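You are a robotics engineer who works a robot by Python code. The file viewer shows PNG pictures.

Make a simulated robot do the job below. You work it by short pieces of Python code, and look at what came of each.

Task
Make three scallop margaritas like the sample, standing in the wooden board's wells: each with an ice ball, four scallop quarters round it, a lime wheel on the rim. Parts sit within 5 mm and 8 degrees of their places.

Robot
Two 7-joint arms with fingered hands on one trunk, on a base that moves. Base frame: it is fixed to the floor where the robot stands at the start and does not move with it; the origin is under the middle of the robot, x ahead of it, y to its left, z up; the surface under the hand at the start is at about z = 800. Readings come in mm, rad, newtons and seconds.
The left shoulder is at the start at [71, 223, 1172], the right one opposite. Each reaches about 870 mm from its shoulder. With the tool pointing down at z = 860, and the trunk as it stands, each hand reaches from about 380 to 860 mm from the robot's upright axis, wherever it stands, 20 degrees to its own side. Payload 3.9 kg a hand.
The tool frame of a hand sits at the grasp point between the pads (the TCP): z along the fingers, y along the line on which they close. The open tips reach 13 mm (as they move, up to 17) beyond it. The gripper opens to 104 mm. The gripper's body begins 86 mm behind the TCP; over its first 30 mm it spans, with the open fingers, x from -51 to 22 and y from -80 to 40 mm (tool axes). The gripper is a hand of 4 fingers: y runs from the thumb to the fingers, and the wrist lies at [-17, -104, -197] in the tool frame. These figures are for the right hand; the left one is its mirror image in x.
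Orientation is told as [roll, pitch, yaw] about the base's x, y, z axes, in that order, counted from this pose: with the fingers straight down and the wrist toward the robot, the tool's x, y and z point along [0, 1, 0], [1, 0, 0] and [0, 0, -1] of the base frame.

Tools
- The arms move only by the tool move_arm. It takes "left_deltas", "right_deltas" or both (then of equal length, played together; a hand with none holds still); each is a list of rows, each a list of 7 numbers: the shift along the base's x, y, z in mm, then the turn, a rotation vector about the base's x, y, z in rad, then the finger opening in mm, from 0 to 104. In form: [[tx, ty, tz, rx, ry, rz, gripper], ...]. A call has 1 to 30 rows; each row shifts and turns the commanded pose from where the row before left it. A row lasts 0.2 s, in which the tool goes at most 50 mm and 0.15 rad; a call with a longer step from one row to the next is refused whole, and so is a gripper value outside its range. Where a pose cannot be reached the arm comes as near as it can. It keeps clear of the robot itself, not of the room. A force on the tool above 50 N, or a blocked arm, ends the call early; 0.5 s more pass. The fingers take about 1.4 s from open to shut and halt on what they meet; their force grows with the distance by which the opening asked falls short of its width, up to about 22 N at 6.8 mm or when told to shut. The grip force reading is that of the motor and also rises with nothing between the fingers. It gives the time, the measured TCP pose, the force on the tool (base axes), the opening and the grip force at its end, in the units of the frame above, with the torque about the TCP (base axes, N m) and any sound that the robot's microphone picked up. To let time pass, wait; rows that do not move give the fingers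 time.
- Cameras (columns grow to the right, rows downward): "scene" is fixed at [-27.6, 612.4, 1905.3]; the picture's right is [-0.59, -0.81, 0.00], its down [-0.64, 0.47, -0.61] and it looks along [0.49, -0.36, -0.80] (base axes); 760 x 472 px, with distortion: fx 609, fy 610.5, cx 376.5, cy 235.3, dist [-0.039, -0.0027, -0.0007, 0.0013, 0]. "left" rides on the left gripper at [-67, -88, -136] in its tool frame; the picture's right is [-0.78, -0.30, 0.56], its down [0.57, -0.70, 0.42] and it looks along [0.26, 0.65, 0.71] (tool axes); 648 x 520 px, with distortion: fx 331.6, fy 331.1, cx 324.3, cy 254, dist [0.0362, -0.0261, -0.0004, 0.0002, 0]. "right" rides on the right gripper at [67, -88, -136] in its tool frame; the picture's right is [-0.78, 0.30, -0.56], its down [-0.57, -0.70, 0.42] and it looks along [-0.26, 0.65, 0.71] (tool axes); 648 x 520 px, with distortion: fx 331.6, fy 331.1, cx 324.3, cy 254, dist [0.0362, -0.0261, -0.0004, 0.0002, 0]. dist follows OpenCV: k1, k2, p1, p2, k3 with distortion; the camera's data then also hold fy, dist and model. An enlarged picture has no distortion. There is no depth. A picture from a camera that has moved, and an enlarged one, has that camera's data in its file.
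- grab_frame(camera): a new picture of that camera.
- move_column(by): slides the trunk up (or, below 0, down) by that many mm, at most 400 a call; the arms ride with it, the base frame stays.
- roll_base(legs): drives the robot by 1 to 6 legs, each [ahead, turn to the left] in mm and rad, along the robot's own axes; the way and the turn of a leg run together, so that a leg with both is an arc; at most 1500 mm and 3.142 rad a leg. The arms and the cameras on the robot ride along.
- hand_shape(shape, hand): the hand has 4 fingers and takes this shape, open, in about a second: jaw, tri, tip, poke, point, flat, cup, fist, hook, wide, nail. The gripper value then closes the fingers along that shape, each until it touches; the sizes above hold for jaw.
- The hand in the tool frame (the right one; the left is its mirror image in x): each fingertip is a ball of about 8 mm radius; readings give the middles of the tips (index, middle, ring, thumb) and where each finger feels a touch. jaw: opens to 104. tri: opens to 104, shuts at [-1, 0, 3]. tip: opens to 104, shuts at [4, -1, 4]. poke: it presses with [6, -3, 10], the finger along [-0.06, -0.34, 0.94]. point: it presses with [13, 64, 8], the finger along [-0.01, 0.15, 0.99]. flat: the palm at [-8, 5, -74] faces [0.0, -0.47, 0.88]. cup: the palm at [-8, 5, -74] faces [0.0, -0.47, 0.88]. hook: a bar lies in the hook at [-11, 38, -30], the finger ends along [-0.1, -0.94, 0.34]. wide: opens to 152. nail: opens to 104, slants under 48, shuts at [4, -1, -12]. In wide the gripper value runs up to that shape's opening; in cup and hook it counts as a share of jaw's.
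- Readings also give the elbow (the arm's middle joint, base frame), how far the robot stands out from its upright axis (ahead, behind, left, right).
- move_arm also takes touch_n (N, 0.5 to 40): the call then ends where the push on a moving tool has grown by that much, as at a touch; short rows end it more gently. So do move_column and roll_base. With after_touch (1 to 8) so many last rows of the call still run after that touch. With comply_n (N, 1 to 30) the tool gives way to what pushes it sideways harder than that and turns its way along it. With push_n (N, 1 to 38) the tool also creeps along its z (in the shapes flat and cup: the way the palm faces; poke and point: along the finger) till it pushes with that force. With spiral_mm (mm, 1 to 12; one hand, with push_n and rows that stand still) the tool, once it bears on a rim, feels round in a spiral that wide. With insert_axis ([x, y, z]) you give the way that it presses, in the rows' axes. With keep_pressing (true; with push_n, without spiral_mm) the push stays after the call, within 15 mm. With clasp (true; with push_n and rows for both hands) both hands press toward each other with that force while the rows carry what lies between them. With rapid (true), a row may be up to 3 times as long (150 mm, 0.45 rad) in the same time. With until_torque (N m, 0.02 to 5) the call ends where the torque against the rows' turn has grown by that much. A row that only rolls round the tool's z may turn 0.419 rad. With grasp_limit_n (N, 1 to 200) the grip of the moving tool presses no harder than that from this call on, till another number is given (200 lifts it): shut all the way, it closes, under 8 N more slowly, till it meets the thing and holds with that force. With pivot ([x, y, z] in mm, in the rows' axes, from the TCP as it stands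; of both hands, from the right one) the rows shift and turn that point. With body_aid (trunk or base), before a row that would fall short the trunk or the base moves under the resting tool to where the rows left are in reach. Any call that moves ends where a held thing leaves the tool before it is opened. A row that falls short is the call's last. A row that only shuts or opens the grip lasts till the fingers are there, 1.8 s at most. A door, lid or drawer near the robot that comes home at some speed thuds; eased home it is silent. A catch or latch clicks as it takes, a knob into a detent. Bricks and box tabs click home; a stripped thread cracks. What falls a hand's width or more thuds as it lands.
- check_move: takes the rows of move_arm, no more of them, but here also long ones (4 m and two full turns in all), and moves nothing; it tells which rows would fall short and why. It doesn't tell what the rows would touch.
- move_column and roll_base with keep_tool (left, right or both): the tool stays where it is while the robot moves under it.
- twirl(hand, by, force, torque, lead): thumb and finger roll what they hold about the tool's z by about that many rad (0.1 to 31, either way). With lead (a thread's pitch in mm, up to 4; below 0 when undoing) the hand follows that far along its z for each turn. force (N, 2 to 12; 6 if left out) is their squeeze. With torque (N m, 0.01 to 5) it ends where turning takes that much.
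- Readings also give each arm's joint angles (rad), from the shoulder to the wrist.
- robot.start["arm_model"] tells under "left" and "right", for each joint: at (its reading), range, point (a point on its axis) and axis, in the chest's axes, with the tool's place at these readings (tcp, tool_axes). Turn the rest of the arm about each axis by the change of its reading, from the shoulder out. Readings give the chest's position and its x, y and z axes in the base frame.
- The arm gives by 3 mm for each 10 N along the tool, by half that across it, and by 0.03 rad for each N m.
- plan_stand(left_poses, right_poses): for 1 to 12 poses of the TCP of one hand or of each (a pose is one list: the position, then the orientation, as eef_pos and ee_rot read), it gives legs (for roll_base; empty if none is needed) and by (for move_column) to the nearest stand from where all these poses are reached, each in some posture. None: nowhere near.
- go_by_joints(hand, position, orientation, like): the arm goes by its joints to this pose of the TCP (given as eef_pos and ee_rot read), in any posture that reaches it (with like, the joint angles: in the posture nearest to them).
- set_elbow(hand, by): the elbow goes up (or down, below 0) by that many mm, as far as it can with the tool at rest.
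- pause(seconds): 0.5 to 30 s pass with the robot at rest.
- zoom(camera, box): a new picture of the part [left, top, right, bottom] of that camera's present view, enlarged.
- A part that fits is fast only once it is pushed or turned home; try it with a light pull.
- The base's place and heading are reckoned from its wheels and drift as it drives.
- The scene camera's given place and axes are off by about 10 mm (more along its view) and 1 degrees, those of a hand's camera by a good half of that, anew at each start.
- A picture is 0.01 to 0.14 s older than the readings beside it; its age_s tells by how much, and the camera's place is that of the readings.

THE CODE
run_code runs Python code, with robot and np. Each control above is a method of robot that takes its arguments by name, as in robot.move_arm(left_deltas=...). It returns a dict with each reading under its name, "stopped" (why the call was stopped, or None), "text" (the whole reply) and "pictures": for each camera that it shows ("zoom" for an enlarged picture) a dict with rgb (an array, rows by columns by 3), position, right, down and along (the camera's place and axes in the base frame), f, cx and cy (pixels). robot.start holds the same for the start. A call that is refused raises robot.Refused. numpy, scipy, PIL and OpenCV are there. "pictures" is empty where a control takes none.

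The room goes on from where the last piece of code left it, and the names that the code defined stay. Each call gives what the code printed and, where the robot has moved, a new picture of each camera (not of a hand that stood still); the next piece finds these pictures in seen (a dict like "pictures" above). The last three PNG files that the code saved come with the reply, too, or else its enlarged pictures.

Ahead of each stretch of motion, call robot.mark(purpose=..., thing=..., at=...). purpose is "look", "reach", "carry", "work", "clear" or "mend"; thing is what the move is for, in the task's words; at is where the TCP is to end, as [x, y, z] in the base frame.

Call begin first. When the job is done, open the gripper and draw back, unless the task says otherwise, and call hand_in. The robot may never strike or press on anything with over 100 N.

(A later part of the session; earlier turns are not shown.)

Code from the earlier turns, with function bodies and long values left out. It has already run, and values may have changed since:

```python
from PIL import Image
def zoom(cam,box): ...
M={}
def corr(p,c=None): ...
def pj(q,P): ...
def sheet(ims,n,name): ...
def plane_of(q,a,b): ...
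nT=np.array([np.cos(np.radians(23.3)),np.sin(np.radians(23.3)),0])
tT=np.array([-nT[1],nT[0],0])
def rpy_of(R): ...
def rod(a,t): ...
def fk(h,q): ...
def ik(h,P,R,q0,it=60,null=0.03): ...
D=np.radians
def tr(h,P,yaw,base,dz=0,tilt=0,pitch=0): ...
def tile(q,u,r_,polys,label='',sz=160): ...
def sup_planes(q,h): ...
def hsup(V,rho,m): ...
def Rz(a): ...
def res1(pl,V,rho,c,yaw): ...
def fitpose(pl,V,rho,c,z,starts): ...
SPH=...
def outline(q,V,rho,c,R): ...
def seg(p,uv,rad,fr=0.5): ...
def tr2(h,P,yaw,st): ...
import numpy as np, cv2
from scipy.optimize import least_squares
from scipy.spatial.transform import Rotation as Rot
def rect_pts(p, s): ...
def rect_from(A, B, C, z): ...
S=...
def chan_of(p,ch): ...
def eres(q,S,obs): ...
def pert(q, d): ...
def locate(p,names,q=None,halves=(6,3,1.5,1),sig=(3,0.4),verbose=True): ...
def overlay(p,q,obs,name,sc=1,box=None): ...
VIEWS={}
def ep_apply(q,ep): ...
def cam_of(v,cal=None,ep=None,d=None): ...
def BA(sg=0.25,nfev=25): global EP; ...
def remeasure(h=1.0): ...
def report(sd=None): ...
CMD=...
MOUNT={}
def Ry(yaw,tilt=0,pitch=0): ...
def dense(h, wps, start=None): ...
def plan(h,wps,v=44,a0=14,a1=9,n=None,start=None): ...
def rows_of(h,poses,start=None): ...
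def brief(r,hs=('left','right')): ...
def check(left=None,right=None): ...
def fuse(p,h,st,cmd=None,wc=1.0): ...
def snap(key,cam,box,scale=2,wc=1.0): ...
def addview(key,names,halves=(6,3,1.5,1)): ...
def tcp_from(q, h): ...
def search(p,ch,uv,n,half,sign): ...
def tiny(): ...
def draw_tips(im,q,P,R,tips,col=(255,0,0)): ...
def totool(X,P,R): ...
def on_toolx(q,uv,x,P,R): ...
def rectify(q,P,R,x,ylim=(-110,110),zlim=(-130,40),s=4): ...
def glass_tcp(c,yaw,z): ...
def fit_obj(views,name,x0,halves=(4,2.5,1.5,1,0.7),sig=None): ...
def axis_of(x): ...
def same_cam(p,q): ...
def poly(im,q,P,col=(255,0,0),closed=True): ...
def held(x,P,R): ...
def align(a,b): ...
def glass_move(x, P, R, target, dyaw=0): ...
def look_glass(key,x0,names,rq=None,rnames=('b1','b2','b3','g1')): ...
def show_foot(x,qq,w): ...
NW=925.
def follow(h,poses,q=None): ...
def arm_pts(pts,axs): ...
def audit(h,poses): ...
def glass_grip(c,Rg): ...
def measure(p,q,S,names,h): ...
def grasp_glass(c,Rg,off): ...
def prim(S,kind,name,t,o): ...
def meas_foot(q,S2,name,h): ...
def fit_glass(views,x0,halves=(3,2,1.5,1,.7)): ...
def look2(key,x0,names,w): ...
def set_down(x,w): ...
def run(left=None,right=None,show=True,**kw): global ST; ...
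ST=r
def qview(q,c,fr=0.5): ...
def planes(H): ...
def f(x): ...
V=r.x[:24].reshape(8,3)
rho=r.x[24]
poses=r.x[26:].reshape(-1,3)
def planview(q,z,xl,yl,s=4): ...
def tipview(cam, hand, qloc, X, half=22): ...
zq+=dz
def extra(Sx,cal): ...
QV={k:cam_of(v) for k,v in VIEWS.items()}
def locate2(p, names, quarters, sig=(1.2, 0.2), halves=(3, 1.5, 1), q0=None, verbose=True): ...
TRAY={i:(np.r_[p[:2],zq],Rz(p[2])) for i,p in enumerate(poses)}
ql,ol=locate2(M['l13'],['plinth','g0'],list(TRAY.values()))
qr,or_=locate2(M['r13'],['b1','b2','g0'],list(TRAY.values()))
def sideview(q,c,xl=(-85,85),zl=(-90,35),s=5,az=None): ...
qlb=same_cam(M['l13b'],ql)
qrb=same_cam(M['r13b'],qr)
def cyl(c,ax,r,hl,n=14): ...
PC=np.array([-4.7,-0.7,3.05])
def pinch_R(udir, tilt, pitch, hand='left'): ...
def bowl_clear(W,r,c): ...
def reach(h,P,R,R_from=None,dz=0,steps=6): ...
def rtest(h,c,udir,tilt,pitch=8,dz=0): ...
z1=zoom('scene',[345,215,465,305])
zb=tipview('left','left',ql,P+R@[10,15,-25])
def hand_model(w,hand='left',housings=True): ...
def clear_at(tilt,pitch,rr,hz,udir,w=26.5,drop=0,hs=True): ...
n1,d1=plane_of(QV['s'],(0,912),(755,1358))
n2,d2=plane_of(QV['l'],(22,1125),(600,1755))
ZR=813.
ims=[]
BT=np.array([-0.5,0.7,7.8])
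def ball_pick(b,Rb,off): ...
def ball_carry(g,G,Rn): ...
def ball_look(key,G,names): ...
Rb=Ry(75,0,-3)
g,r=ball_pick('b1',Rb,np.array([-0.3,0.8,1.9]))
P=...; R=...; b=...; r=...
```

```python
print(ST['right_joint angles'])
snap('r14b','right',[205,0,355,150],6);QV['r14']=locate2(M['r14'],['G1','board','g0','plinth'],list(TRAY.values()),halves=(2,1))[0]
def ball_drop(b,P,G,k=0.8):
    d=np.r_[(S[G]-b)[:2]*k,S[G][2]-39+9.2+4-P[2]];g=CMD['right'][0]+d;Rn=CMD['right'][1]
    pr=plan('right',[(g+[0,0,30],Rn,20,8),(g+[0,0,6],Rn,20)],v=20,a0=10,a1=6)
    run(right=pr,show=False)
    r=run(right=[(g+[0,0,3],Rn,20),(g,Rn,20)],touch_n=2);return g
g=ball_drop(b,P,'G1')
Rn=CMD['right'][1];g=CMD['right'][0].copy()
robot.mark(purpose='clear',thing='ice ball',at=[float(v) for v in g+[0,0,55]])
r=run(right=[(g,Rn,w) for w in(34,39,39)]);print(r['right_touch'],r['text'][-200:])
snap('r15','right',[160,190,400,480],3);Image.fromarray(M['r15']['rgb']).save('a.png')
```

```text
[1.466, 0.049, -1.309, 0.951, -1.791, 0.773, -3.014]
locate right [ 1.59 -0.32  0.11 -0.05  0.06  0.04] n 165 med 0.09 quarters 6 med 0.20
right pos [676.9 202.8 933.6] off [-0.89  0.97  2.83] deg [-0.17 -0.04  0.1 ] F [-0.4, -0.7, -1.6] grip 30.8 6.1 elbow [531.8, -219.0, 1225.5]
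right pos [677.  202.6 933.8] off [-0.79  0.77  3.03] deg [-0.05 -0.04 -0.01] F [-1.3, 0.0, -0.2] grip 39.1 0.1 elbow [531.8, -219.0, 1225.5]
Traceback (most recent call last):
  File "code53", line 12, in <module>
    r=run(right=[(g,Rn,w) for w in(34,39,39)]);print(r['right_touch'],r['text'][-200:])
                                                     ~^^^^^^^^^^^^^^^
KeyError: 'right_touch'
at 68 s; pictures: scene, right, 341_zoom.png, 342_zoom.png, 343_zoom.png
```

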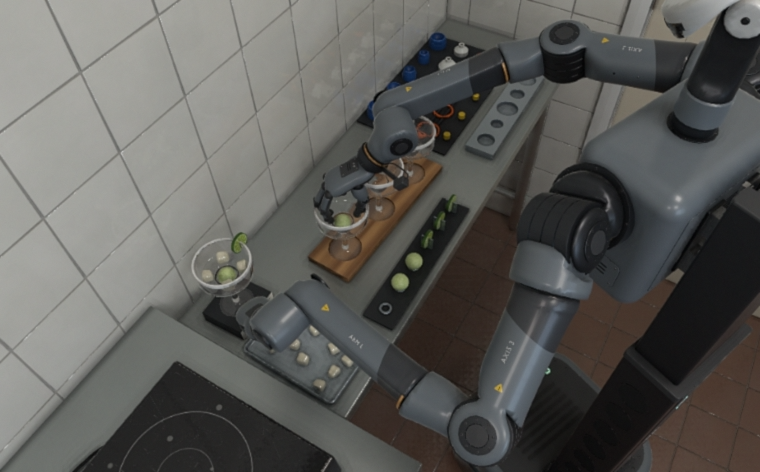

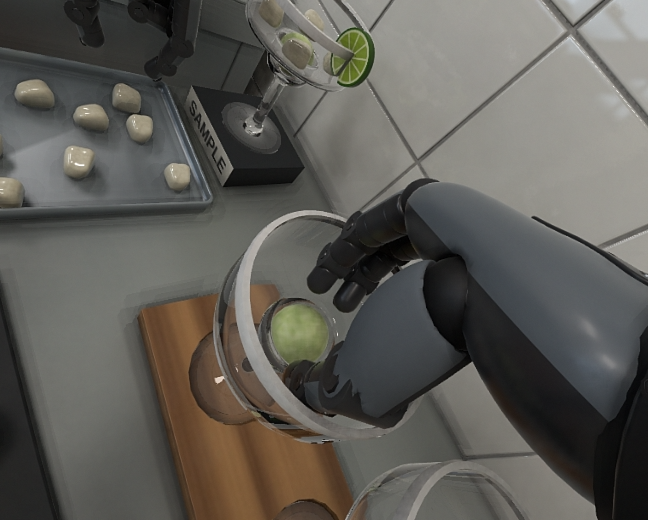

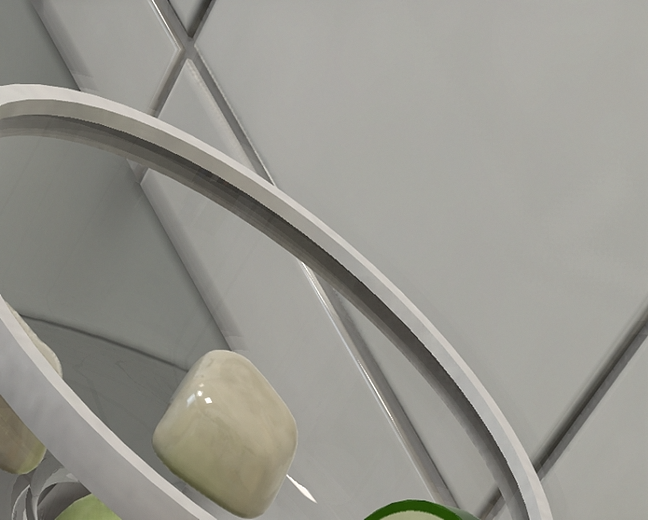

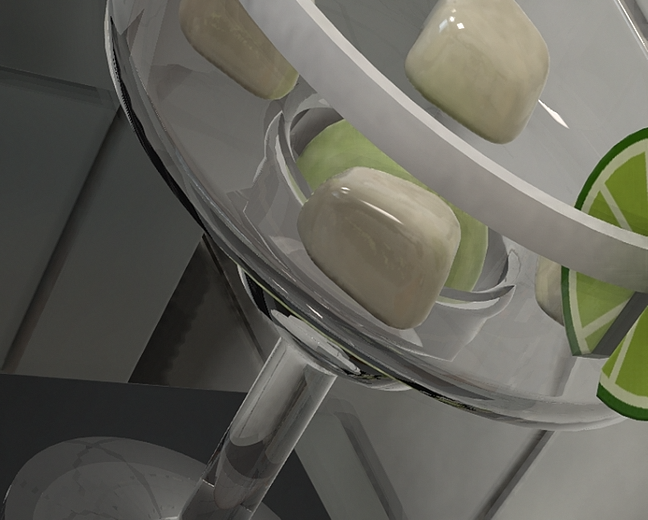

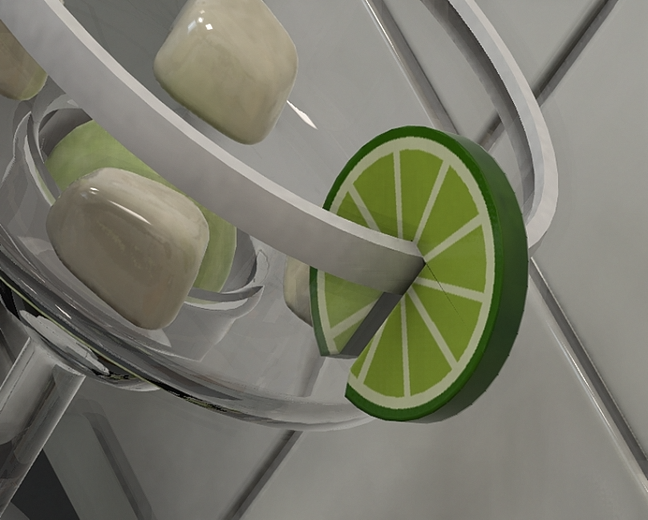

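```python
def ball_next(b,Rb,off):
    g=S[b]-Rb@BT-off;P0=CMD['right'][0];d=(g-P0)*[1,1,0]
    robot.mark(purpose='reach',thing='ice ball',at=[float(v) for v in g])
    pr=plan('right',[(P0+[0,0,62],None,39,18),(np.r_[(P0+d*0.7)[:2],990],Rb,52,50),(g+[0,0,45],Rb,52,20),(g,Rb,48)],v=42,a0=9,a1=6)+[(g,Rb,w) for w in(43,39,35,28,20,20)]
    audit('right',pr);r=run(right=pr,grasp_limit_n=6);print(r.get('right_touch'));return g,r
g,r=ball_next('b2',Ry(60,0,-3),np.array([-0.3,0.7,0.8]))
if r['right_grip_width']>28:
    BT=np.array([-0.2,2.0,6.8])
    r=ball_carry(g,'G2',Ry(50,0,-3));b,P,R=ball_look('16','G2',['G1','G2','board'])
```

```text
ik err 17.0 margin 0.02 wrist-wall 200 wrist zmin 961 elbow zmin 1227 q [ 1.59 -0.01 -1.82  1.37 -2.32  0.58 -1.93]
right pos [524.9 167.6 837. ] off [-2.25  0.08  3.07] deg [-0.   -0.2  -0.02] F [-0.2, -0.4, 1.1] grip 28.0 6.3 elbow [531.3, -208.3, 1236.4]
[[5.9, 17.1, 5.7], [-8.3, 16.8, 5.3], None, [0.2, -14.3, 5.0]]
at 73 s; pictures: scene, right
```

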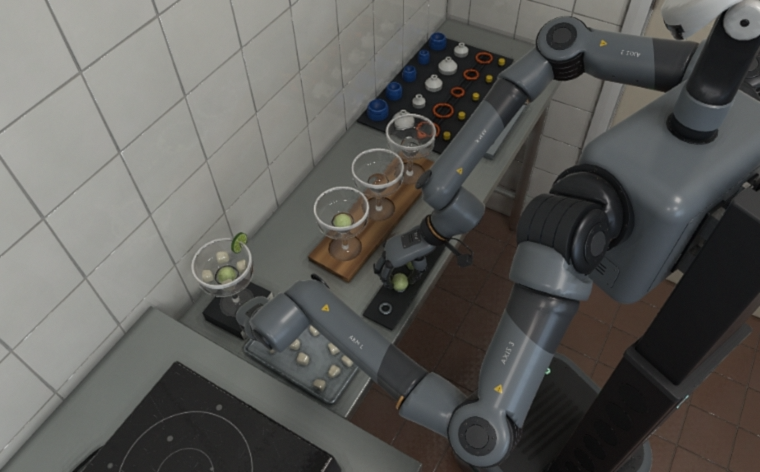

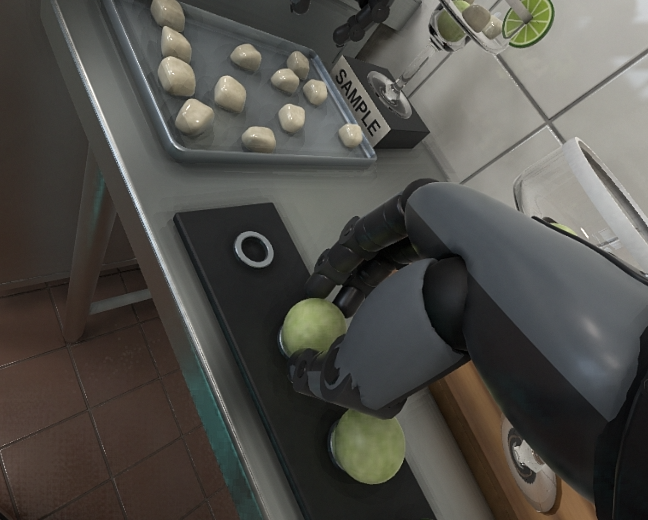

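```python
snap('r16','right',[60,0,480,520],2)
q,ob=locate2(M['r16'],['b3','plinth'],list(TRAY.values()),halves=(4,2,1));P,R=tcp_from(q,'right')
b=fit_obj([q],'bh',S['b2'],sig=[3,3,3]);print(totool(b,P,R),b-S['b2'],P-CMD['right'][0],ST['right_fingertips']);tiny()
```

```text
locate right [ 0.55  0.42  1.27 -0.02 -0.12  0.05] n 48 med 0.08 quarters 7 med 0.25
fit bh [527.58 168.98 827.83] [(17, np.float64(0.06))]
[-1.13  1.37  9.41] [-0.25  0.05  0.86] [-1.51  0.42  3.22] [[8.8, 23.4, 4.2], [-10.8, 22.9, 2.8], [-30.0, -6.2, -62.8], [-0.7, -21.6, 3.3]]
at 73 s; pictures: t.png
```

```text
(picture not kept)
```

```python
BT=np.array([-0.6,1.6,9.2])
r=ball_carry(g,'G2',Ry(50,0,-3));b,P,R=ball_look('17','G2',['G1','G2','board'])
```

```text
ik err 0.0 margin 0.31 wrist-wall 224 wrist zmin 967 elbow zmin 1239 q [ 1.68  0.45 -1.69  1.31 -1.62  0.56 -2.68]
right pos [720.6  76.7 990.8] off [-1.76 -0.04  3.15] deg [-0.22 -0.49 -0.07] F [0.0, 0.3, -0.3] grip 27.9 6.7 elbow [552.7, -323.5, 1303.8]
[[5.4, 16.5, 5.0], [-9.0, 16.6, 5.4], None, [-0.1, -15.0, 5.7]]
locate right [ 1.26 -0.06  0.49 -0.06  0.22 -0.03] n 197 med 0.11 quarters 0 med nan
fit bh [725.81  77.52 978.35] [(20, np.float64(0.08)), (28, np.float64(0.23))]
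ball in tool [-1.72  2.56 11.36] ball-glass [ 1.65 -0.42 21.8 ] off [ 0.09 -0.49  1.91]
at 76 s; pictures: scene, right, t.png
```

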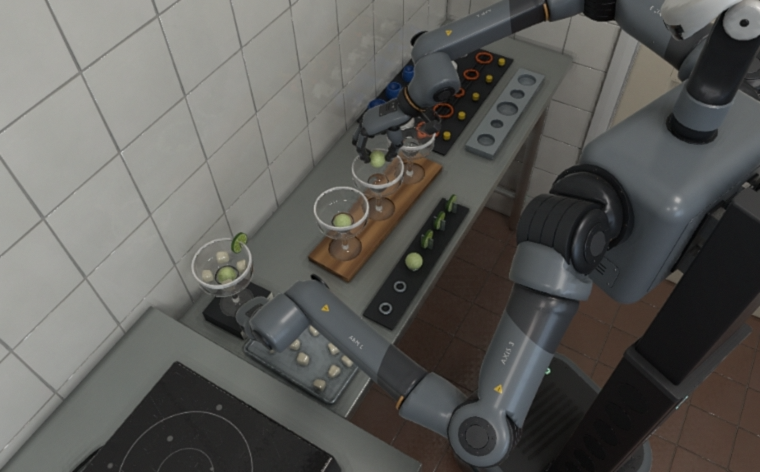

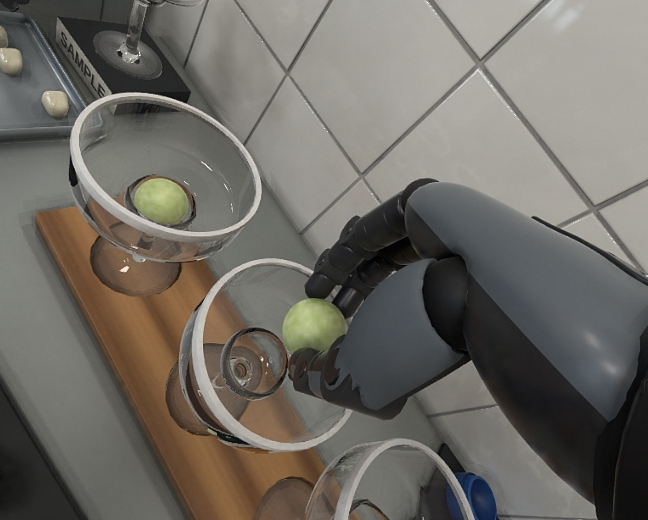

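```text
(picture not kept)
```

```python
def ball_drop(b,P,G,k=0.8):
    d=np.r_[(S[G]-b)[:2]*k,S[G][2]-39+9.2+3.5-P[2]];g=CMD['right'][0]+d;Rn=CMD['right'][1]
    pr=plan('right',[(g+[0,0,30],Rn,20,8),(g+[0,0,5],Rn,20)],v=22,a0=12,a1=7)
    run(right=pr,show=False)
    r=run(right=[(g+[0,0,2.5],Rn,20),(g,Rn,20)],touch_n=2)
    g=CMD['right'][0].copy()
    robot.mark(purpose='clear',thing='ice ball',at=[float(v) for v in g+[0,0,55]])
    run(right=[(g,Rn,w) for w in(33,39,39)],show=False)
ball_drop(b,P,'G2')
BT=np.array([-0.3,1.5,6.0])
g,r=ball_next('b3',Ry(50,0,-3),np.array([-1.2,0.4,2.6]))
if r['right_grip_width']>24:
    r=ball_carry(g,'G3',Ry(35,0,-3));b,P,R=ball_look('18','G3',['G1','G2','G3','board'])
```

```text
right pos [720.5  76.6 931.6] off [-0.53 -0.47  0.  ] deg [-0.22 -0.49 -0.07] F [0.3, -0.3, 0.2] grip 27.7 6.0 elbow [553.5, -309.8, 1275.9]
STOPPED stopped in row 2 (right hand): the force on the tool changed by as much as was asked; the commanded pose now lies on the row's line, as far along as the tool got
ik err 0.0 margin 0.34 wrist-wall 224 wrist zmin 957 elbow zmin 1240 q [ 1.56  0.14 -1.83  1.55 -2.47  0.71 -1.71]
right pos [550.3 109.7 830.4] off [-1.44 -0.57  0.11] deg [-0.13 -0.57 -0.07] F [0.1, 0.0, 0.1] grip 32.3 4.0 elbow [544.2, -257.6, 1233.1]
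[[6.8, 18.0, 4.3], [-6.9, 17.5, 3.4], None, [0.6, -16.8, 2.1]]
ik err 0.0 margin 0.40 wrist-wall 251 wrist zmin 962 elbow zmin 1238 q [ 1.68  0.74 -1.76  1.49 -1.76  0.56 -2.44]
right pos [765.2 -49.1 984.2] off [-1.71  1.12 -0.27] deg [ 0.07 -0.2   0.  ] F [0.0, -0.3, 0.1] grip 31.7 4.4 elbow [539.6, -404.6, 1319.5]
[[7.2, 18.7, 3.5], [-8.7, 17.3, 3.1], None, [0.0, -16.5, 2.0]]
locate right [ 0.56 -0.34 -0.4  -0.07  0.31  0.1 ] n 196 med 0.10 quarters 0 med nan
fit bh [767.7  -48.32 979.72] [(20, np.float64(0.06)), (31, np.float64(0.24))]
ball in tool [-0.13  2.07  3.77] ball-glass [-0.86  1.1  23.16] off [-1.12  0.7  -1.09]
at 89 s; pictures: scene, right, t.png
```

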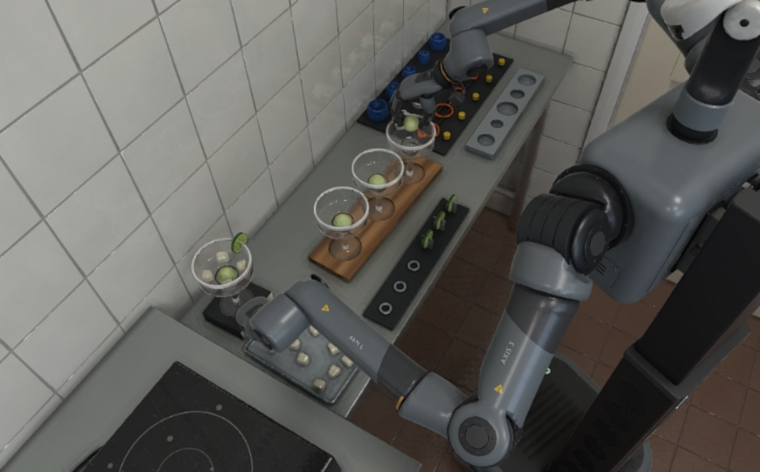

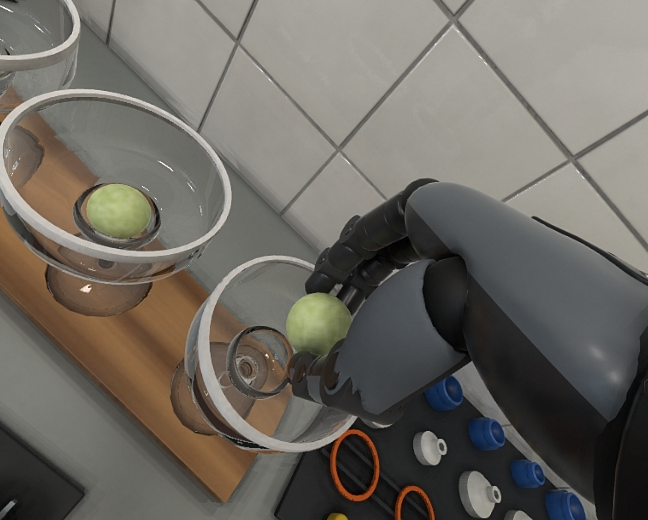

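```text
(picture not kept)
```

```python
def virt(h,P,R):
    mp,mR=MOUNT[h];a=mR@R.T
    return corr(dict(position=P+R@mp,right=a[0],down=a[1],along=a[2],cam=h,f=331.6,cx=324.3,cy=254))
for Pw,yaw in[((640,-250,1040),55),((640,-250,1040),40),((620,-230,1020),35),((660,-260,1040),45),((650,-240,1040),30)]:
    q=virt('right',np.array(Pw,float),Ry(yaw));print(Pw,yaw,q['position'],pj(q,[S['G1'],S['G2'],S['G3'],[623,-57,837],[576,55,837]]).round().tolist(),reach('right',Pw,Ry(yaw),[Ry(40)])[0])
```

```text
(640, -250, 1040) 55 [ 535.1  -281.63 1182.76] [[239.0, -3.0], [285.0, 78.0], [336.0, 169.0], [179.0, 211.0], [133.0, 126.0]] -162
(640, -250, 1040) 40 [ 530.49 -253.4  1182.76] [[133.0, -58.0], [213.0, 41.0], [291.0, 139.0], [130.0, 213.0], [48.0, 124.0]] -7
(620, -230, 1020) 35 [ 510.61 -223.84 1162.76] [[121.0, -77.0], [216.0, 31.0], [305.0, 132.0], [144.0, 220.0], [47.0, 130.0]] 0.28
(660, -260, 1040) 45 [ 551.2  -272.93 1182.76] [[152.0, -53.0], [220.0, 41.0], [289.0, 139.0], [124.0, 203.0], [54.0, 113.0]] -89
(650, -240, 1040) 30 [ 541.56 -224.33 1182.76] [[29.0, -93.0], [148.0, 25.0], [253.0, 130.0], [87.0, 233.0], [-31.0, 143.0]] 0.36
at 89 s; pictures: none, as the robot has not moved
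```

```python
ball_drop(b,P,'G3')
P0=CMD['right'][0].copy()
pr=plan('right',[(P0+[0,0,66],None,39,20),((610,-275,1010),Ry(27),30)],v=42,a0=9,a1=8)
audit('right',pr);robot.mark(purpose='clear',thing='ice ball',at=[610,-275,1010]);r=run(right=pr)
snap('r19','right',[0,0,400,300],3);snap('s19','scene',[290,100,490,280],5)
Image.fromarray(M['s19']['rgb'][:,60:800]).save('a.png')
```

```text
right pos [766.3 -49.7 932.3] off [-1.3  1.4  0. ] deg [-0.05 -0.22 -0.12] F [-0.1, 0.3, 1.6] grip 30.7 4.4 elbow [543.6, -390.6, 1295.9]
STOPPED stopped in row 2 (right hand): the force on the tool changed by as much as was asked; the commanded pose now lies on the row's line, as far along as the tool got
ik err 0.0 margin 0.22 wrist-wall 250 wrist zmin 1069 elbow zmin 1297 q [ 1.65  1.71 -1.85  2.29 -1.88  0.61 -2.52]
right pos [ 608.9 -273.9 1007.5] off [-1.1  1.1 -2.5] deg [ 0.   -0.13  0.04] F [-0.3, 0.2, 0.2] grip 30.5 0.0 elbow [340.6, -579.3, 1357.2]
at 96 s; pictures: scene, right, a.png
```

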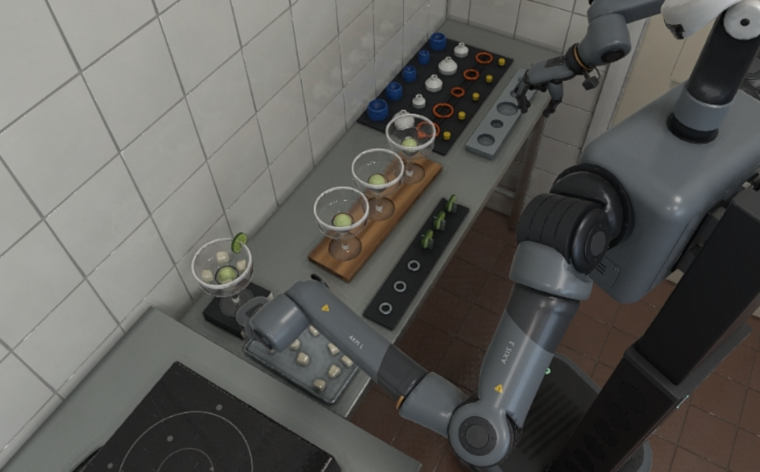

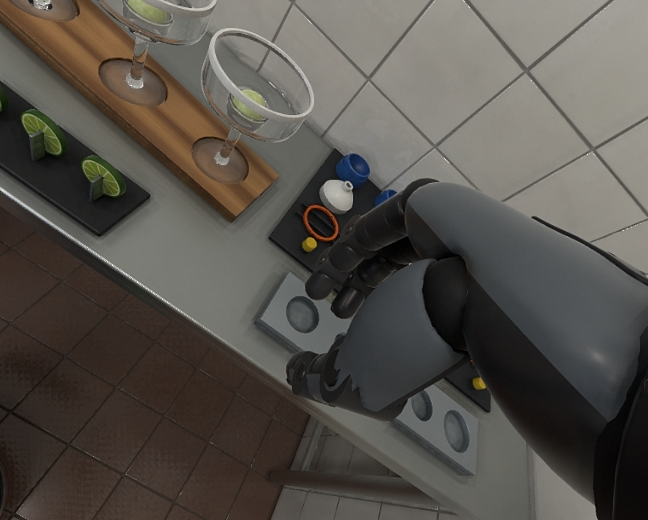

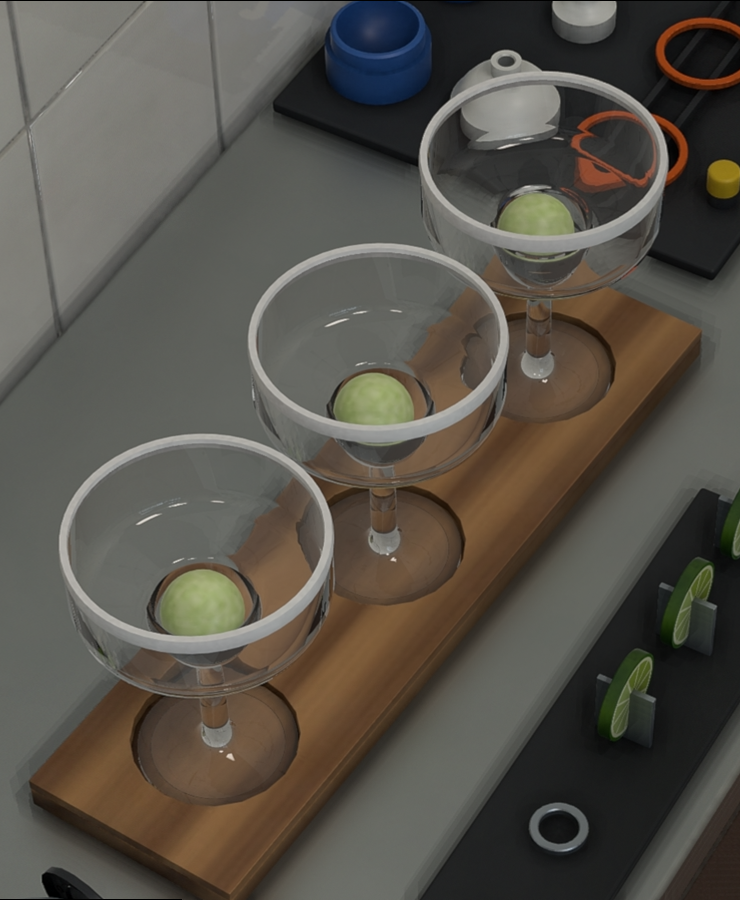

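```python
qs=same_cam(M['s_s'],QV['s']);ql0=same_cam(M['l_s'],QV['l']);q14=same_cam(M['r14b'],QV['r14'])
# the sample's own rim as each camera sees it
SV=[]
for q in(qs,ql0,q14,qlb,qrb):
    q2=locate(q,['g0'],q=q,halves=(1.5,1,.7),sig=(0.5,0.02),verbose=False)[0];SV.append(q2);print(q2['position']-q['position'],end=' ')
print()
g0=S['g0'];ims=[];SAMP=[]
for az,vs in((-19.5,(0,1,3)),(-109.2,(0,2,4)),(70.2,(0,2)),(161,(3,4))):
    c=g0+[33.8*np.cos(D(az)),33.8*np.sin(D(az)),-30];H=[]
    for k in vs:
        v=qview(SV[k],c,0.5)
        if v is None: continue
        o=outline(SV[k],V,rho,c,Rz(D(az-95)));ratio=cv2.contourArea(v[1].astype(np.float32))/cv2.contourArea(o)
        if abs(ratio-1)<0.13: H.append(v)
    if not H: continue
    m,d=planes(H)
    r=least_squares(lambda x:np.r_[hsup(V,rho,m@Rz(x[3]))+m@x[:3]-d,(x[2]-c[2])/3],np.r_[c,D(az-95)],loss='cauchy',f_scale=.3);x=r.x;dd=x[:3]-g0
    print(len(H),'r %.1f az %.1f z %.1f yaw-az %.1f'%(np.hypot(*dd[:2]),np.degrees(np.arctan2(dd[1],dd[0])),dd[2],np.degrees(x[3])-az),'med',np.median(np.abs(r.fun)).round(2))
    for q,h,u,r_ in H: ims.append(tile(q,u,r_,[(h,(255,0,0)),(outline(q,V,rho,x[:3],Rz(x[3])),(0,255,0))],az,170))
# lime: a disc
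def lime_pts(x,Rl=21.,th=7.):
    a=np.linspace(0,2*np.pi,90,endpoint=False);Rr=lime_R(x)
    return np.concatenate([np.c_[Rl*np.cos(a),np.full(90,s*th/2),Rl*np.sin(a)] for s in(-1,1)])@Rr.T+x[:3]
def lime_R(x): return Rz(D(x[3]))@Rot.from_euler('x',D(x[4])).as_matrix()
def lime_edges(q,x,Rl,th,half=2.0):
    P=lime_pts(x,Rl,th);uv=pj(q,P);idx=cv2.convexHull(uv.astype(np.float32),returnPoints=False)[:,0];h=uv[idx]
    tn=np.roll(h,-1,0)-np.roll(h,1,0);n=np.c_[tn[:,1],-tn[:,0]];n/=np.linalg.norm(n,axis=1,keepdims=True);n*=np.sign(((h-h.mean(0))*n).sum(1))[:,None]
    if '_lime' not in q:
        g=q['rgb'].astype(np.float32);c=(g[...,1]-g[...,2])/(g[...,1]+12)*100;c=np.minimum(c,32);q['_lime']=cv2.GaussianBlur(c,(0,0),0.8)
    ppm=q['f']/((x[:3]-q['position'])@q['along']);m,st=search(q,'lime',h,n,max(2,half*ppm),-1);k=st>7
    return idx[k],m[k],n[k],ppm
LR,LT=21.,7.
def fit_lime(views,x0,free=False,sig=(4,4,4,8,6),halves=(3,2,1,.7),verbose=True):
    x=np.r_[x0,LR,LT];x00=x.copy();sg=np.r_[sig,([2,2] if free else [.001,.001])]
    for h in halves:
        E=[lime_edges(q,x[:5],x[5],x[6],h) for q in views]
        fr=lambda x:[((pj(q,lime_pts(x[:5],x[5],x[6])[i])-m)*n).sum(1)/ppm if len(i) else np.zeros(0) for q,(i,m,n,ppm) in zip(views,E)]
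        r=least_squares(lambda x:np.r_[np.concatenate(fr(x))/(h/4),(x-x00)/sg],x,loss='cauchy');x=r.x
    if verbose: print('lime',x,[(len(e),float(np.median(np.abs(e)).round(2))) for e in fr(x)])
    return x
def lime_tile(q,x,sz=170):
    u=pj(q,x[:3])[0];ppm=q['f']/((x[:3]-q['position'])@q['along'])
    return tile(q,u,int(32*ppm),[(cv2.convexHull(pj(q,lime_pts(x[:5],LR,LT)).astype(np.float32))[:,0],(255,0,0))],'',sz)
x=fit_lime([SV[0],SV[1],SV[2],SV[4]],np.r_[g0+[54.4*np.cos(D(-72)),54.4*np.sin(D(-72)),-6],-72,0],free=True);LR,LT=x[5:]
dd=x[:3]-g0;print('r %.1f az %.1f z %.1f'%(np.hypot(*dd[:2]),np.degrees(np.arctan2(dd[1],dd[0])),dd[2]));LIME0=x
ims+=[lime_tile(SV[k],x) for k in(0,1,2,4)];sheet(ims,7,'a.png')
```

```text
[ 0.09  0.04 -0.04] [ 0.12  0.05 -0.01] [-0.37 -0.38  0.21] [-0.3  -0.08  0.01] [-0.17 -0.23 -0.09] 
2 r 33.6 az -20.3 z -30.9 yaw-az -93.8 med 0.14
1 r 33.4 az -111.3 z -30.1 yaw-az -95.5 med 0.08
2 r 33.7 az 70.0 z -31.1 yaw-az -93.9 med 0.18
lime [712.81 418.68 971.45 -65.5    0.38  20.91  -1.1 ] [(48, 0.04), (53, 0.03), (42, 0.05), (81, 0.04)]
r 54.7 az -67.8 z -5.1
at 96 s; pictures: a.png
```

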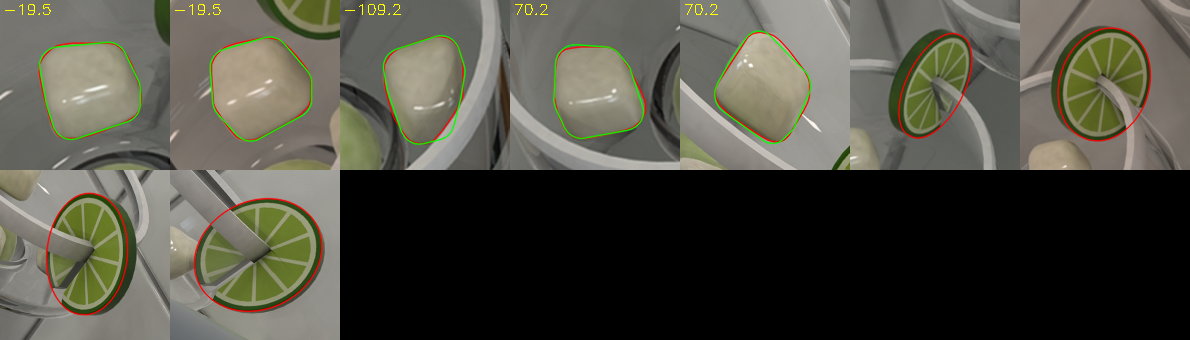

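```python
AZ0=21.0;RQ=33.3;ZQ=-31.0;YQ=-94.
DIRS=np.unique(SPH.round(4),axis=0);DIRS/=np.linalg.norm(DIRS,axis=1,keepdims=True);HD=hsup(V,rho,DIRS)
def q_sdf(W,c,Rq):
    d=np.linalg.norm(W-c,axis=1)-17;k=d<25
    if k.any(): d[k]=(((W[k]-c)@Rq)@DIRS.T-HD).max(1)
    return d
ta=D(21.6);tu=np.array([np.cos(ta),np.sin(ta)]);tv=np.array([-tu[1],tu[0]])
TR=dict(v0=np.array([500,305.7])@tv,u0=np.array([452,295])@tu,u1=np.array([653,370])@tu,v1=np.array([597,503])@tv);print(TR)
FLOOR=zq-9.0
def static_clear(W,r):
    u=W[:,:2]@tu;v=W[:,:2]@tv
    dr=np.abs(np.minimum.reduce([u-TR['u0'],TR['u1']-u,v-TR['v0'],TR['v1']-v]))
    rim=np.hypot(dr,np.maximum(W[:,2]-811,0))-1.9-r
    t=W@tT;cnt=np.hypot(np.maximum(276-t,0),np.maximum(W[:,2]-901,0))-r
    p=S['plinth'];a=D(p[2]);d=W[:,:2]-p[:2];pl=np.linalg.norm(np.maximum(np.c_[np.abs(d@[np.cos(a),np.sin(a)])-p[3]/2,np.abs(d@[-np.sin(a),np.cos(a)])-p[4]/2,W[:,2]-p[5]],0),axis=1)-r
    gl=np.minimum.reduce([np.hypot(np.maximum(np.hypot(*(W[:,:2]-S[g][:2]).T)-57,0),np.maximum(np.abs(W[:,2]-S[g][2]+25)-25,0))-r for g in('g0','G1','G2','G3')])
    gl=np.minimum(gl,np.linalg.norm(W-LIME0[:3],axis=1)-23-r)
    return rim.min(),min(cnt.min(),pl.min(),gl.min()),(W[:,2]-r).min()-FLOOR
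HM={}
def hm(w):
    if w not in HM: HM[w]=hand_model(w)
    return HM[w]
def grasp_pose(c,Rq,cls,gp):
    tilt,pitch,skew,hz,w,sh=gp
    psi=np.degrees(np.arctan2(Rq[1,0],Rq[0,0]));ud=psi+skew+(0 if cls=='A' else 180)
    R=pinch_R(ud,tilt,pitch);Pp=c+Rq@[-0.2+sh,0.3,hz-9];return Pp-R@PC,R
def eval_pick(i,cls,gp):
    c,Rq=TRAY[i];P,R=grasp_pose(c,Rq,cls,gp);H=hm(gp[4]);W=H[:,:3]@R.T+P
    rim,big,fl=static_clear(W,H[:,3]);low=W[:,2]-H[:,3]<FLOOR+30
    oth={j:(q_sdf(W[low],*TRAY[j])-H[low,3]).min() for j in TRAY if j!=i and np.linalg.norm(TRAY[j][0]-c)<90}
    return rim,big,fl,oth
for cls,ud,ts in(('A',0,(22,26,30)),('B',180,(-20,-23,-26))):
    for t in ts:
        print(cls,t,[(p,du,round(clear_at(t,p,RQ,12,ud+du,w=25.5,drop=0,hs=True)[0],1),round(clear_at(t,p,RQ,12,ud+du,w=25.5,drop=0,hs=False)[0],1)) for p,du in((0,0),(0,-4),(4,0),(4,-4),(7,-4))])
for i in TRAY:
    for cls,t in(('A',26),('B',-22)):
        gp=(t,3,1,12.5,28,0);P,R=grasp_pose(*TRAY[i],cls,gp);rim,big,fl,oth=eval_pick(i,cls,gp)
        ud=(np.degrees(poses[i,2])+(0 if cls=='A' else 180)+200)%360-200
        print(i,cls,'ud %d'%ud,'ik',rtest('left',P+R@PC,ud,t,3)[0],'rim %.1f big %.0f floor %.1f'%(rim,big,fl),{j:round(float(d),1) for j,d in oth.items() if d<3})
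for g in('G1','G2','G3'):
    out=[]
    for az,ud,t in((66,-27,26),(-24,-117,26),(156,63,26),(156,-117,-22),(-114,-27,-22)):
        c=S[g]+[33*np.cos(D(az)),33*np.sin(D(az)),-27];out.append((az,ud,rtest('left',c,ud,t,3)[0],rtest('left',c+[0,0,60],ud,t,3)[0]))
    print(g,out)
```

```text
{'v0': np.float64(100.17039539369945), 'u0': np.float64(528.8557146634696), 'u1': np.float64(743.350129778359), 'v1': np.float64(247.90721444903767)}
A 22 [(0, 0, np.float64(-2.2), np.float64(2.5)), (0, -4, np.float64(-4.0), np.float64(0.7)), (4, 0, np.float64(-1.0), np.float64(0.3)), (4, -4, np.float64(-2.4), np.float64(0.6)), (7, -4, np.float64(-1.1), np.float64(-1.1))]
A 26 [(0, 0, np.float64(-1.0), np.float64(3.1)), (0, -4, np.float64(-3.4), np.float64(1.3)), (4, 0, np.float64(0.2), np.float64(1.3)), (4, -4, np.float64(-1.7), np.float64(1.8)), (7, -4, np.float64(-1.0), np.float64(-0.1))]
A 30 [(0, 0, np.float64(-1.0), np.float64(3.7)), (0, -4, np.float64(-2.7), np.float64(1.8)), (4, 0, np.float64(0.9), np.float64(2.2)), (4, -4, np.float64(-1.0), np.float64(2.8)), (7, -4, np.float64(0.5), np.float64(1.1))]
B -20 [(0, 0, np.float64(-4.5), np.float64(-0.5)), (0, -4, np.float64(-2.9), np.float64(1.3)), (4, 0, np.float64(-3.1), np.float64(1.0)), (4, -4, np.float64(-1.8), np.float64(-0.6)), (7, -4, np.float64(-4.7), np.float64(-3.1))]
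B -23 [(0, 0, np.float64(-3.8), np.float64(0.1)), (0, -4, np.float64(-2.1), np.float64(1.9)), (4, 0, np.float64(-2.2), np.float64(1.6)), (4, -4, np.float64(-1.0), np.float64(-0.3)), (7, -4, np.float64(-4.0), np.float64(-2.7))]
B -26 [(0, 0, np.float64(-3.1), np.float64(0.7)), (0, -4, np.float64(-1.0), np.float64(2.5)), (4, 0, np.float64(-1.0), np.float64(2.1)), (4, -4, np.float64(-1.7), np.float64(0.1)), (7, -4, np.float64(-5.0), np.float64(-2.3))]
0 A ud -78 ik 0.84 rim -3.2 big 36 floor 3.6 {}
0 B ud 101 ik 0.48 rim -1.7 big 35 floor 3.4 {}
1 A ud -78 ik 0.79 rim 24.4 big -1 floor 3.6 {2: -4.7}
1 B ud 101 ik 0.52 rim 26.2 big 46 floor 3.4 {2: -5.4}
2 A ud 6 ik 0.67 rim 9.0 big 26 floor 3.6 {}
2 B ud -173 ik 0.39 rim 11.3 big -24 floor 3.4 {}
3 A ud -155 ik 0.03 rim 34.9 big -15 floor 3.6 {1: -1.2, 2: 2.1, 4: 1.2}
3 B ud 24 ik 0.61 rim 10.7 big 16 floor 3.4 {1: -2.6, 4: 2.4}
4 A ud -150 ik 0.1 rim 17.2 big -15 floor 3.6 {}
4 B ud 29 ik 0.54 rim 12.3 big -4 floor 3.4 {}
5 A ud -91 ik 0.67 rim 9.3 big 13 floor 3.6 {}
5 B ud 88 ik 0.49 rim 10.3 big 68 floor 3.4 {}
6 A ud -178 ik 0.04 rim -1.4 big 2 floor 3.6 {8: 1.7}
6 B ud 1 ik 0.42 rim -3.5 big 72 floor 3.4 {}
7 A ud -5 ik 0.34 rim 21.4 big 110 floor 3.6 {9: -3.6}
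7 B ud -185 ik 0.43 rim 16.0 big 34 floor 3.4 {9: -4.2}
8 A ud -117 ik 0.53 rim -2.6 big -2 floor 3.6 {9: 2.1}
8 B ud 62 ik 0.25 rim -1.6 big 82 floor 3.4 {}
9 A ud 19 ik 0.36 rim -3.8 big 96 floor 3.6 {7: -5.6}
9 B ud -160 ik 0.47 rim -5.5 big 65 floor 3.4 {7: -3.2}
10 A ud 105 ik 0.19 rim 12.1 big 48 floor 3.6 {9: -4.7, 11: -5.6}
10 B ud -74 ik 0.59 rim 15.3 big 24 floor 3.4 {9: -5.9, 11: -4.2}
11 A ud 26 ik 0.44 rim 0.1 big 22 floor 3.6 {}
11 B ud -153 ik 0.46 rim 1.7 big 42 floor 3.4 {}
G1 [(66, -27, 0.33, 0.22), (-24, -117, 0.74, 0.67), (156, 63, 0.11, 0.18), (156, -117, 0.35, 0.29), (-114, -27, 0.44, 0.37)]
G2 [(66, -27, 0.47, 0.35), (-24, -117, 0.75, 0.68), (156, 63, -7, 0.26), (156, -117, 0.4, 0.35), (-114, -27, 0.49, 0.41)]
G3 [(66, -27, 0.56, 0.47), (-24, -117, 0.94, 0.86), (156, 63, -46, 0.14), (156, -117, 0.39, 0.35), (-114, -27, 0.72, 0.63)]
at 96 s; pictures: none, as the robot has not moved
```

```python
from scipy.optimize import minimize
SEQ=[(2,'G1',45),(11,'G1',135),(4,'G1',-135),(1,'G1',-45),(7,'G2',45),(9,'G2',135),(3,'G2',-135),(5,'G2',-45),(0,'G3',45),(10,'G3',135),(6,'G3',-135),(8,'G3',-45)]
def cls_of(s): return 'A' if abs(s)==45 else 'B'
NOM={'A':np.array([27,2,3.5,12.3,29,0,0]),'B':np.array([-23,2,2,12.3,29,0,0])}
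def hm(w):
    w=round(w*2)/2
    if w not in HM or HM[w].shape[1]!=4 or ('x',w) not in HM:
        H=hand_model(w);H[H[:,3]==0,3]=-1.8;HM[w]=H;HM[('x',w)]=1     # housings count with 1.8 mm of grace
    return HM[w]
def grasp_pose(c,Rq,cls,gp):
    tilt,pitch,skew,hz,w,sh,sy=gp
    psi=np.degrees(np.arctan2(Rq[1,0],Rq[0,0]));ud=psi+skew+(0 if cls=='A' else 180)
    R=pinch_R(ud,tilt,pitch);Pp=c+Rq@[-0.2+sh,0.3+sy,hz-9];return Pp-R@PC,R
def eval_pick(i,cls,gp,present):
    c,Rq=TRAY[i];P,R=grasp_pose(c,Rq,cls,gp);H=hm(gp[4]);W=H[:,:3]@R.T+P
    rim,big,fl=static_clear(W,H[:,3]);low=W[:,2]-H[:,3]<FLOOR+30
    oth=min([20]+[(q_sdf(W[low],*TRAY[j])-H[low,3]).min() for j in present if j!=i and np.linalg.norm(TRAY[j][0]-c)<90])
    own=(q_sdf(W[low],c,Rq)-H[low,3]).min()
    return rim,big,fl,oth,own
def opt_pick(i,cls,present):
    sc=np.array([5,4,5,1.3,3,1.5,1.3]);nom=NOM[cls]
    def cost(u):
        gp=nom+u*sc;rim,big,fl,oth,own=eval_pick(i,cls,gp,present);h=lambda x:max(0,x)**2
        return 0.5*(u**2).sum()+2*h(1.5-rim)+0.3*h(10-big)+3*h(3-fl)+1.2*h(2-oth)+1.5*h(2.8-own)
    best=None
    for u0 in(np.zeros(7),np.array([0,0,2,1,-.5,0,0.]),np.array([0,0,-2,1,-.5,0,0.])):
        r=minimize(cost,u0,method='Powell',options=dict(maxfev=500,xtol=.05,ftol=.01))
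        if best is None or r.fun<best.fun: best=r
        if best.fun<0.5: break
    return nom+best.x*sc
GP={};present=set(TRAY);np.set_printoptions(precision=1)
for i,g,s in SEQ:
    GP[i]=opt_pick(i,cls_of(s),present);print(i,cls_of(s),GP[i],'rim big floor other own',np.array(eval_pick(i,cls_of(s),GP[i],present)));present.discard(i)
np.set_printoptions(precision=2)
```

```text
2 A [27.   2.   3.5 12.3 29.   0.   0. ] rim big floor other own [ 9.6 25.3  3.7 11.1  3.3]
11 B [-23.1   2.4   1.   12.4  29.   -0.   -0.2] rim big floor other own [ 1.5 38.9  3.5  4.5  3.7]
4 B [-11.5   1.4   0.9  12.3  29.    0.1   0.6] rim big floor other own [21.2  9.4  3.8  6.6  3.7]
1 A [24.8  4.3  4.  12.4 29.   0.   0. ] rim big floor other own [27.2 10.   3.  16.1  3. ]
7 A [24.7  9.7  1.6 14.7 27.2  1.3  0.6] rim big floor other own [ 29.5 113.1   3.4   1.1   2.4]
9 B [-21.4  -8.1   2.4  15.   28.2   1.2   0. ] rim big floor other own [ 1.1 48.2  4.2 12.7  3. ]
3 B [-23.    2.    2.   12.3  29.    0.    0. ] rim big floor other own [11.7 14.6  3.5 20.   3.7]
5 A [27.   2.   3.5 12.3 29.   0.   0. ] rim big floor other own [ 8.6 11.9  3.7 16.5  3.3]
0 A [26.7 -4.9  2.2 14.4 27.2 -0.9 -0.3] rim big floor other own [ 1.1 26.3  4.5 20.   2.6]
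10 B [-23.    2.    2.   12.3  29.    0.    0. ] rim big floor other own [15.3 19.5  3.5 20.   3.7]
6 B [-23.   -0.7   8.7  13.1  28.7   0.6  -0.9] rim big floor other own [ 1.3 71.9  5.   2.   2.9]
8 A [22.4  1.2 11.9 13.8 28.2 -0.2  0.3] rim big floor other own [ 1.2  9.9  5.5 20.   2.6]
at 96 s; pictures: none, as the robot has not moved
```

```python
PRESENT=set(TRAY);PLACED={}
def path_clear(poses,skip=(),held=False):
    out=[]
    for a,b in zip(poses,poses[1:]+poses[-1:]):
        for u in(0,.5):
            P=a[0]+(b[0]-a[0])*u;R=Rot.from_rotvec(Rot.from_matrix(b[1]@a[1].T).as_rotvec()*u).as_matrix()@a[1]
            H=hm(max(21,round(a[2])))
            if held: H=np.r_[H,[[*(PC+[0,0,3]),15]]]
            W=H[:,:3]@R.T+P;r=H[:,3];t=W@tT
            cnt=(np.hypot(np.maximum(276-t,0),np.maximum(W[:,2]-901,0))-r).min()
            gl={g:(np.hypot(np.maximum(np.hypot(*(W[:,:2]-S[g][:2]).T)-57,0),np.maximum(np.abs(W[:,2]-S[g][2]+25)-25,0))-r).min() for g in('g0','G1','G2','G3') if g not in skip}
            out.append([cnt,min(gl.values()),(np.linalg.norm(W-LIME0[:3],axis=1)-23-r).min(),(NW-W@nT-r).min()])
    out=np.array(out);print('clear counter/glass/lime/wall',out.min(0).round(),'at',out.argmin(0)/2);return out.min()
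def hover_pose(i,cls,up=22):
    P,R=grasp_pose(*TRAY[i],cls,GP[i]);return P+[0,0,up],R
i,G,s=SEQ[0];cls=cls_of(s)
Ph,Rh=hover_pose(i,cls)
robot.mark(purpose='reach',thing='scallop quarter',at=[float(v) for v in Ph-[0,0,22]])
pl=plan('left',[(Ph+[-2,0,10],Rh,GP[i][4],8),(Ph,Rh,GP[i][4])],v=36,a0=14,a1=9);path_clear(pl);audit('left',pl)
r=run(pl)
def qmap(q,c):
    # likeness to the quarter's colour, learnt at its middle
    key='_ql'
    if key not in q:
        g=cv2.GaussianBlur(q['rgb'].astype(np.float32),(0,0),0.8);s=g.sum(2)+30
        q[key]=((g[...,0]-g[...,2])/s,(g[...,0]-g[...,1])/s,s-30)
    return q[key]
def q_edges(q,c,Rq,half):
    Pw=(V[:,None]+SPH[None]*(rho+0.35)).reshape(-1,3)@Rq.T+c;h=cv2.convexHull(pj(q,Pw).astype(np.float32))[:,0].astype(float)
    L=np.r_[0,np.cumsum(np.linalg.norm(np.diff(np.r_[h,h[:1]],axis=0),axis=1))];t=np.linspace(0,L[-1],56,endpoint=False)
    uv=np.c_[np.interp(t,L,np.r_[h[:,0],h[0,0]]),np.interp(t,L,np.r_[h[:,1],h[0,1]])]
    tn=np.roll(uv,-1,0)-np.roll(uv,1,0);n=np.c_[tn[:,1],-tn[:,0]];n/=np.linalg.norm(n,axis=1,keepdims=True);n*=np.sign(((uv-uv.mean(0))*n).sum(1))[:,None]
    ppm=q['f']/((c-q['position'])@q['along']);A,B,Ssum=qmap(q,c)
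    H_,W_=A.shape;m=np.zeros((H_,W_),np.uint8);cv2.fillConvexPoly(m,(uv.mean(0)+(uv-uv.mean(0))*.75).astype(np.int32),1);k=m>0
    if k.sum()<20: return None
    br=np.percentile(Ssum[k],75);k&=(Ssum>br*.7)&(Ssum<br*1.15)
    a0,b0=np.median(A[k]),np.median(B[k])
    if a0<0.03 or br<200: return None
    like=np.exp(-0.5*(((A-a0)/(0.045))**2+((B-b0)/0.022)**2))*np.clip((Ssum/br-0.3)/0.25,0,1)
    like=np.maximum(like,np.clip((Ssum/br-1.12)/.1,0,1)*(cv2.dilate(m,np.ones((int(ppm*2)|1,)*2,np.uint8))>0))
    q['_like']=(like*60+np.clip(Ssum/br,0.4,1)*70).astype(np.float32)
    mm,st=search(q,'like',uv,n,max(2,half*ppm),-1)
    smp=lambda im,p:cv2.remap(im.astype(np.float32),p[:,:1].astype(np.float32),p[:,1:].astype(np.float32),cv2.INTER_LINEAR)[:,0]
    ins=smp(like,mm-n*max(2.5,ppm*.9));outb=smp(Ssum,mm+n*max(2.5,ppm*.8))/br;outl=smp(like,mm+n*max(2.5,ppm*.9))
    ok=(st>6)&(ins>0.45)&(outl<ins-0.12)
    mvec=np.c_[n*q['f'],n@[q['cx'],q['cy']]-(mm*n).sum(1)]@np.array([q['right'],q['down'],q['along']]);mvec/=np.linalg.norm(mvec,axis=1,keepdims=True)
    return mvec[ok],(mvec@q['position'])[ok],mm[ok],outb[ok]
def fit_q(views,c0,R0q,sig,halves=(3,2,1.2,1),verbose=True,occl=True):
    x=np.zeros(6);sig=np.array(sig,float);pose=lambda x:(c0+x[:3],Rot.from_rotvec(np.radians(x[3:])).as_matrix()@R0q)
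    for h in halves:
        E=[q_edges(q,*pose(x),h) for q in views];ok=[e for e in E if e is not None and len(e[0])>5]
        if not ok: print('no edges');return c0,R0q,E
        m=np.concatenate([e[0] for e in ok]);d=np.concatenate([e[1] for e in ok]);ob=np.concatenate([e[3] for e in ok])
        def fr(x):
            c,Rq=pose(x);e=hsup(V,rho,m@Rq)+m@c-d
            return e
        def f(x):
            e=fr(x);w=np.where((e>0)&(ob<0.62)&occl,0.35,1.0)/(0.15+h/6);e=e*w
            return np.r_[np.sign(e)*np.sqrt(np.log1p(e*e))*np.where((fr(x)>0)&(ob<0.62)&occl,0.5,1),x/sig]
        x=least_squares(f,x).x
    if verbose: print('quarter d',x,'n',[0 if e is None else len(e[0]) for e in E],'med %.2f'%np.median(np.abs(fr(x))))
    return (*pose(x),E)
def q_tile(q,c,Rq,E=None,sz=260,rad=24):
    u=pj(q,c)[0];ppm=q['f']/((c-q['position'])@q['along']);r_=int(rad*ppm)
    im=tile(q,u,r_,[(outline(q,V,rho,c,Rq),(0,255,0))],'',sz)
    if E is not None:
        for p in E[2]: cv2.circle(im,tuple((((p-[int(u[0])-r_,int(u[1])-r_]+.5)*sz/2/r_)).astype(int)),1,(255,0,0),-1)
    return im
NV=[20]
def look_pick(i):
    NV[0]+=1;k='l%d'%NV[0];snap(k,'left',[200,0,648,520],2)
    ql,ob=locate2(M[k],['plinth','board','g0'],[TRAY[j] for j in PRESENT if j!=i])
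    P,R=tcp_from(ql,'left');zl=tipview('left','left',ql,TRAY[i][0]);zs=tipview('scene','left',corr(M['s']),TRAY[i][0])
    c,Rq,E=fit_q([zl,zs],*TRAY[i],[1.5,1.5,.3,.5,.5,4]);print('off',P-CMD['left'][0],np.degrees(Rot.from_matrix(R@CMD['left'][1].T).as_rotvec()),'tips',ST['left_fingertips'][0],ST['left_fingertips'][3])
    sheet([q_tile(q,c,Rq,e) for q,e in zip((zl,zs),E)],2,'a.png');return c,Rq,P,R,ql
c,Rq,P,R,ql=look_pick(i)
```

```text
clear counter/glass/lime/wall [ 40.  27.  83. 176.] at [0. 8. 6. 8.]
ik err 0.0 margin 0.53 wrist-wall 269 wrist zmin 922 elbow zmin 1005 q [-0.39  0.44  0.18  1.9  -0.15 -0.98  0.28]
left pos [569.1 463.8 842.7] off [-1.24 -0.27  0.2 ] deg [-0.38  0.8  -0.05] F [-0.1, -0.5, -0.5] grip 28.7 0.0 elbow [154.9, 255.9, 1006.9]
locate left [ 0.79 -0.59 -1.12 -0.21  0.23 -0.03] n 20 med 0.06 quarters 5 med 0.14
quarter d [-0.18  0.07 -0.14 -0.09 -0.09  0.47] n [56, 40] med 0.19
off [ 0.47 -0.86 -1.17] [-0.45  0.74 -0.11] tips [-9.4, 22.8, 3.9] [-0.8, -23.2, 3.5]
at 98 s; pictures: scene, left, a.png
```

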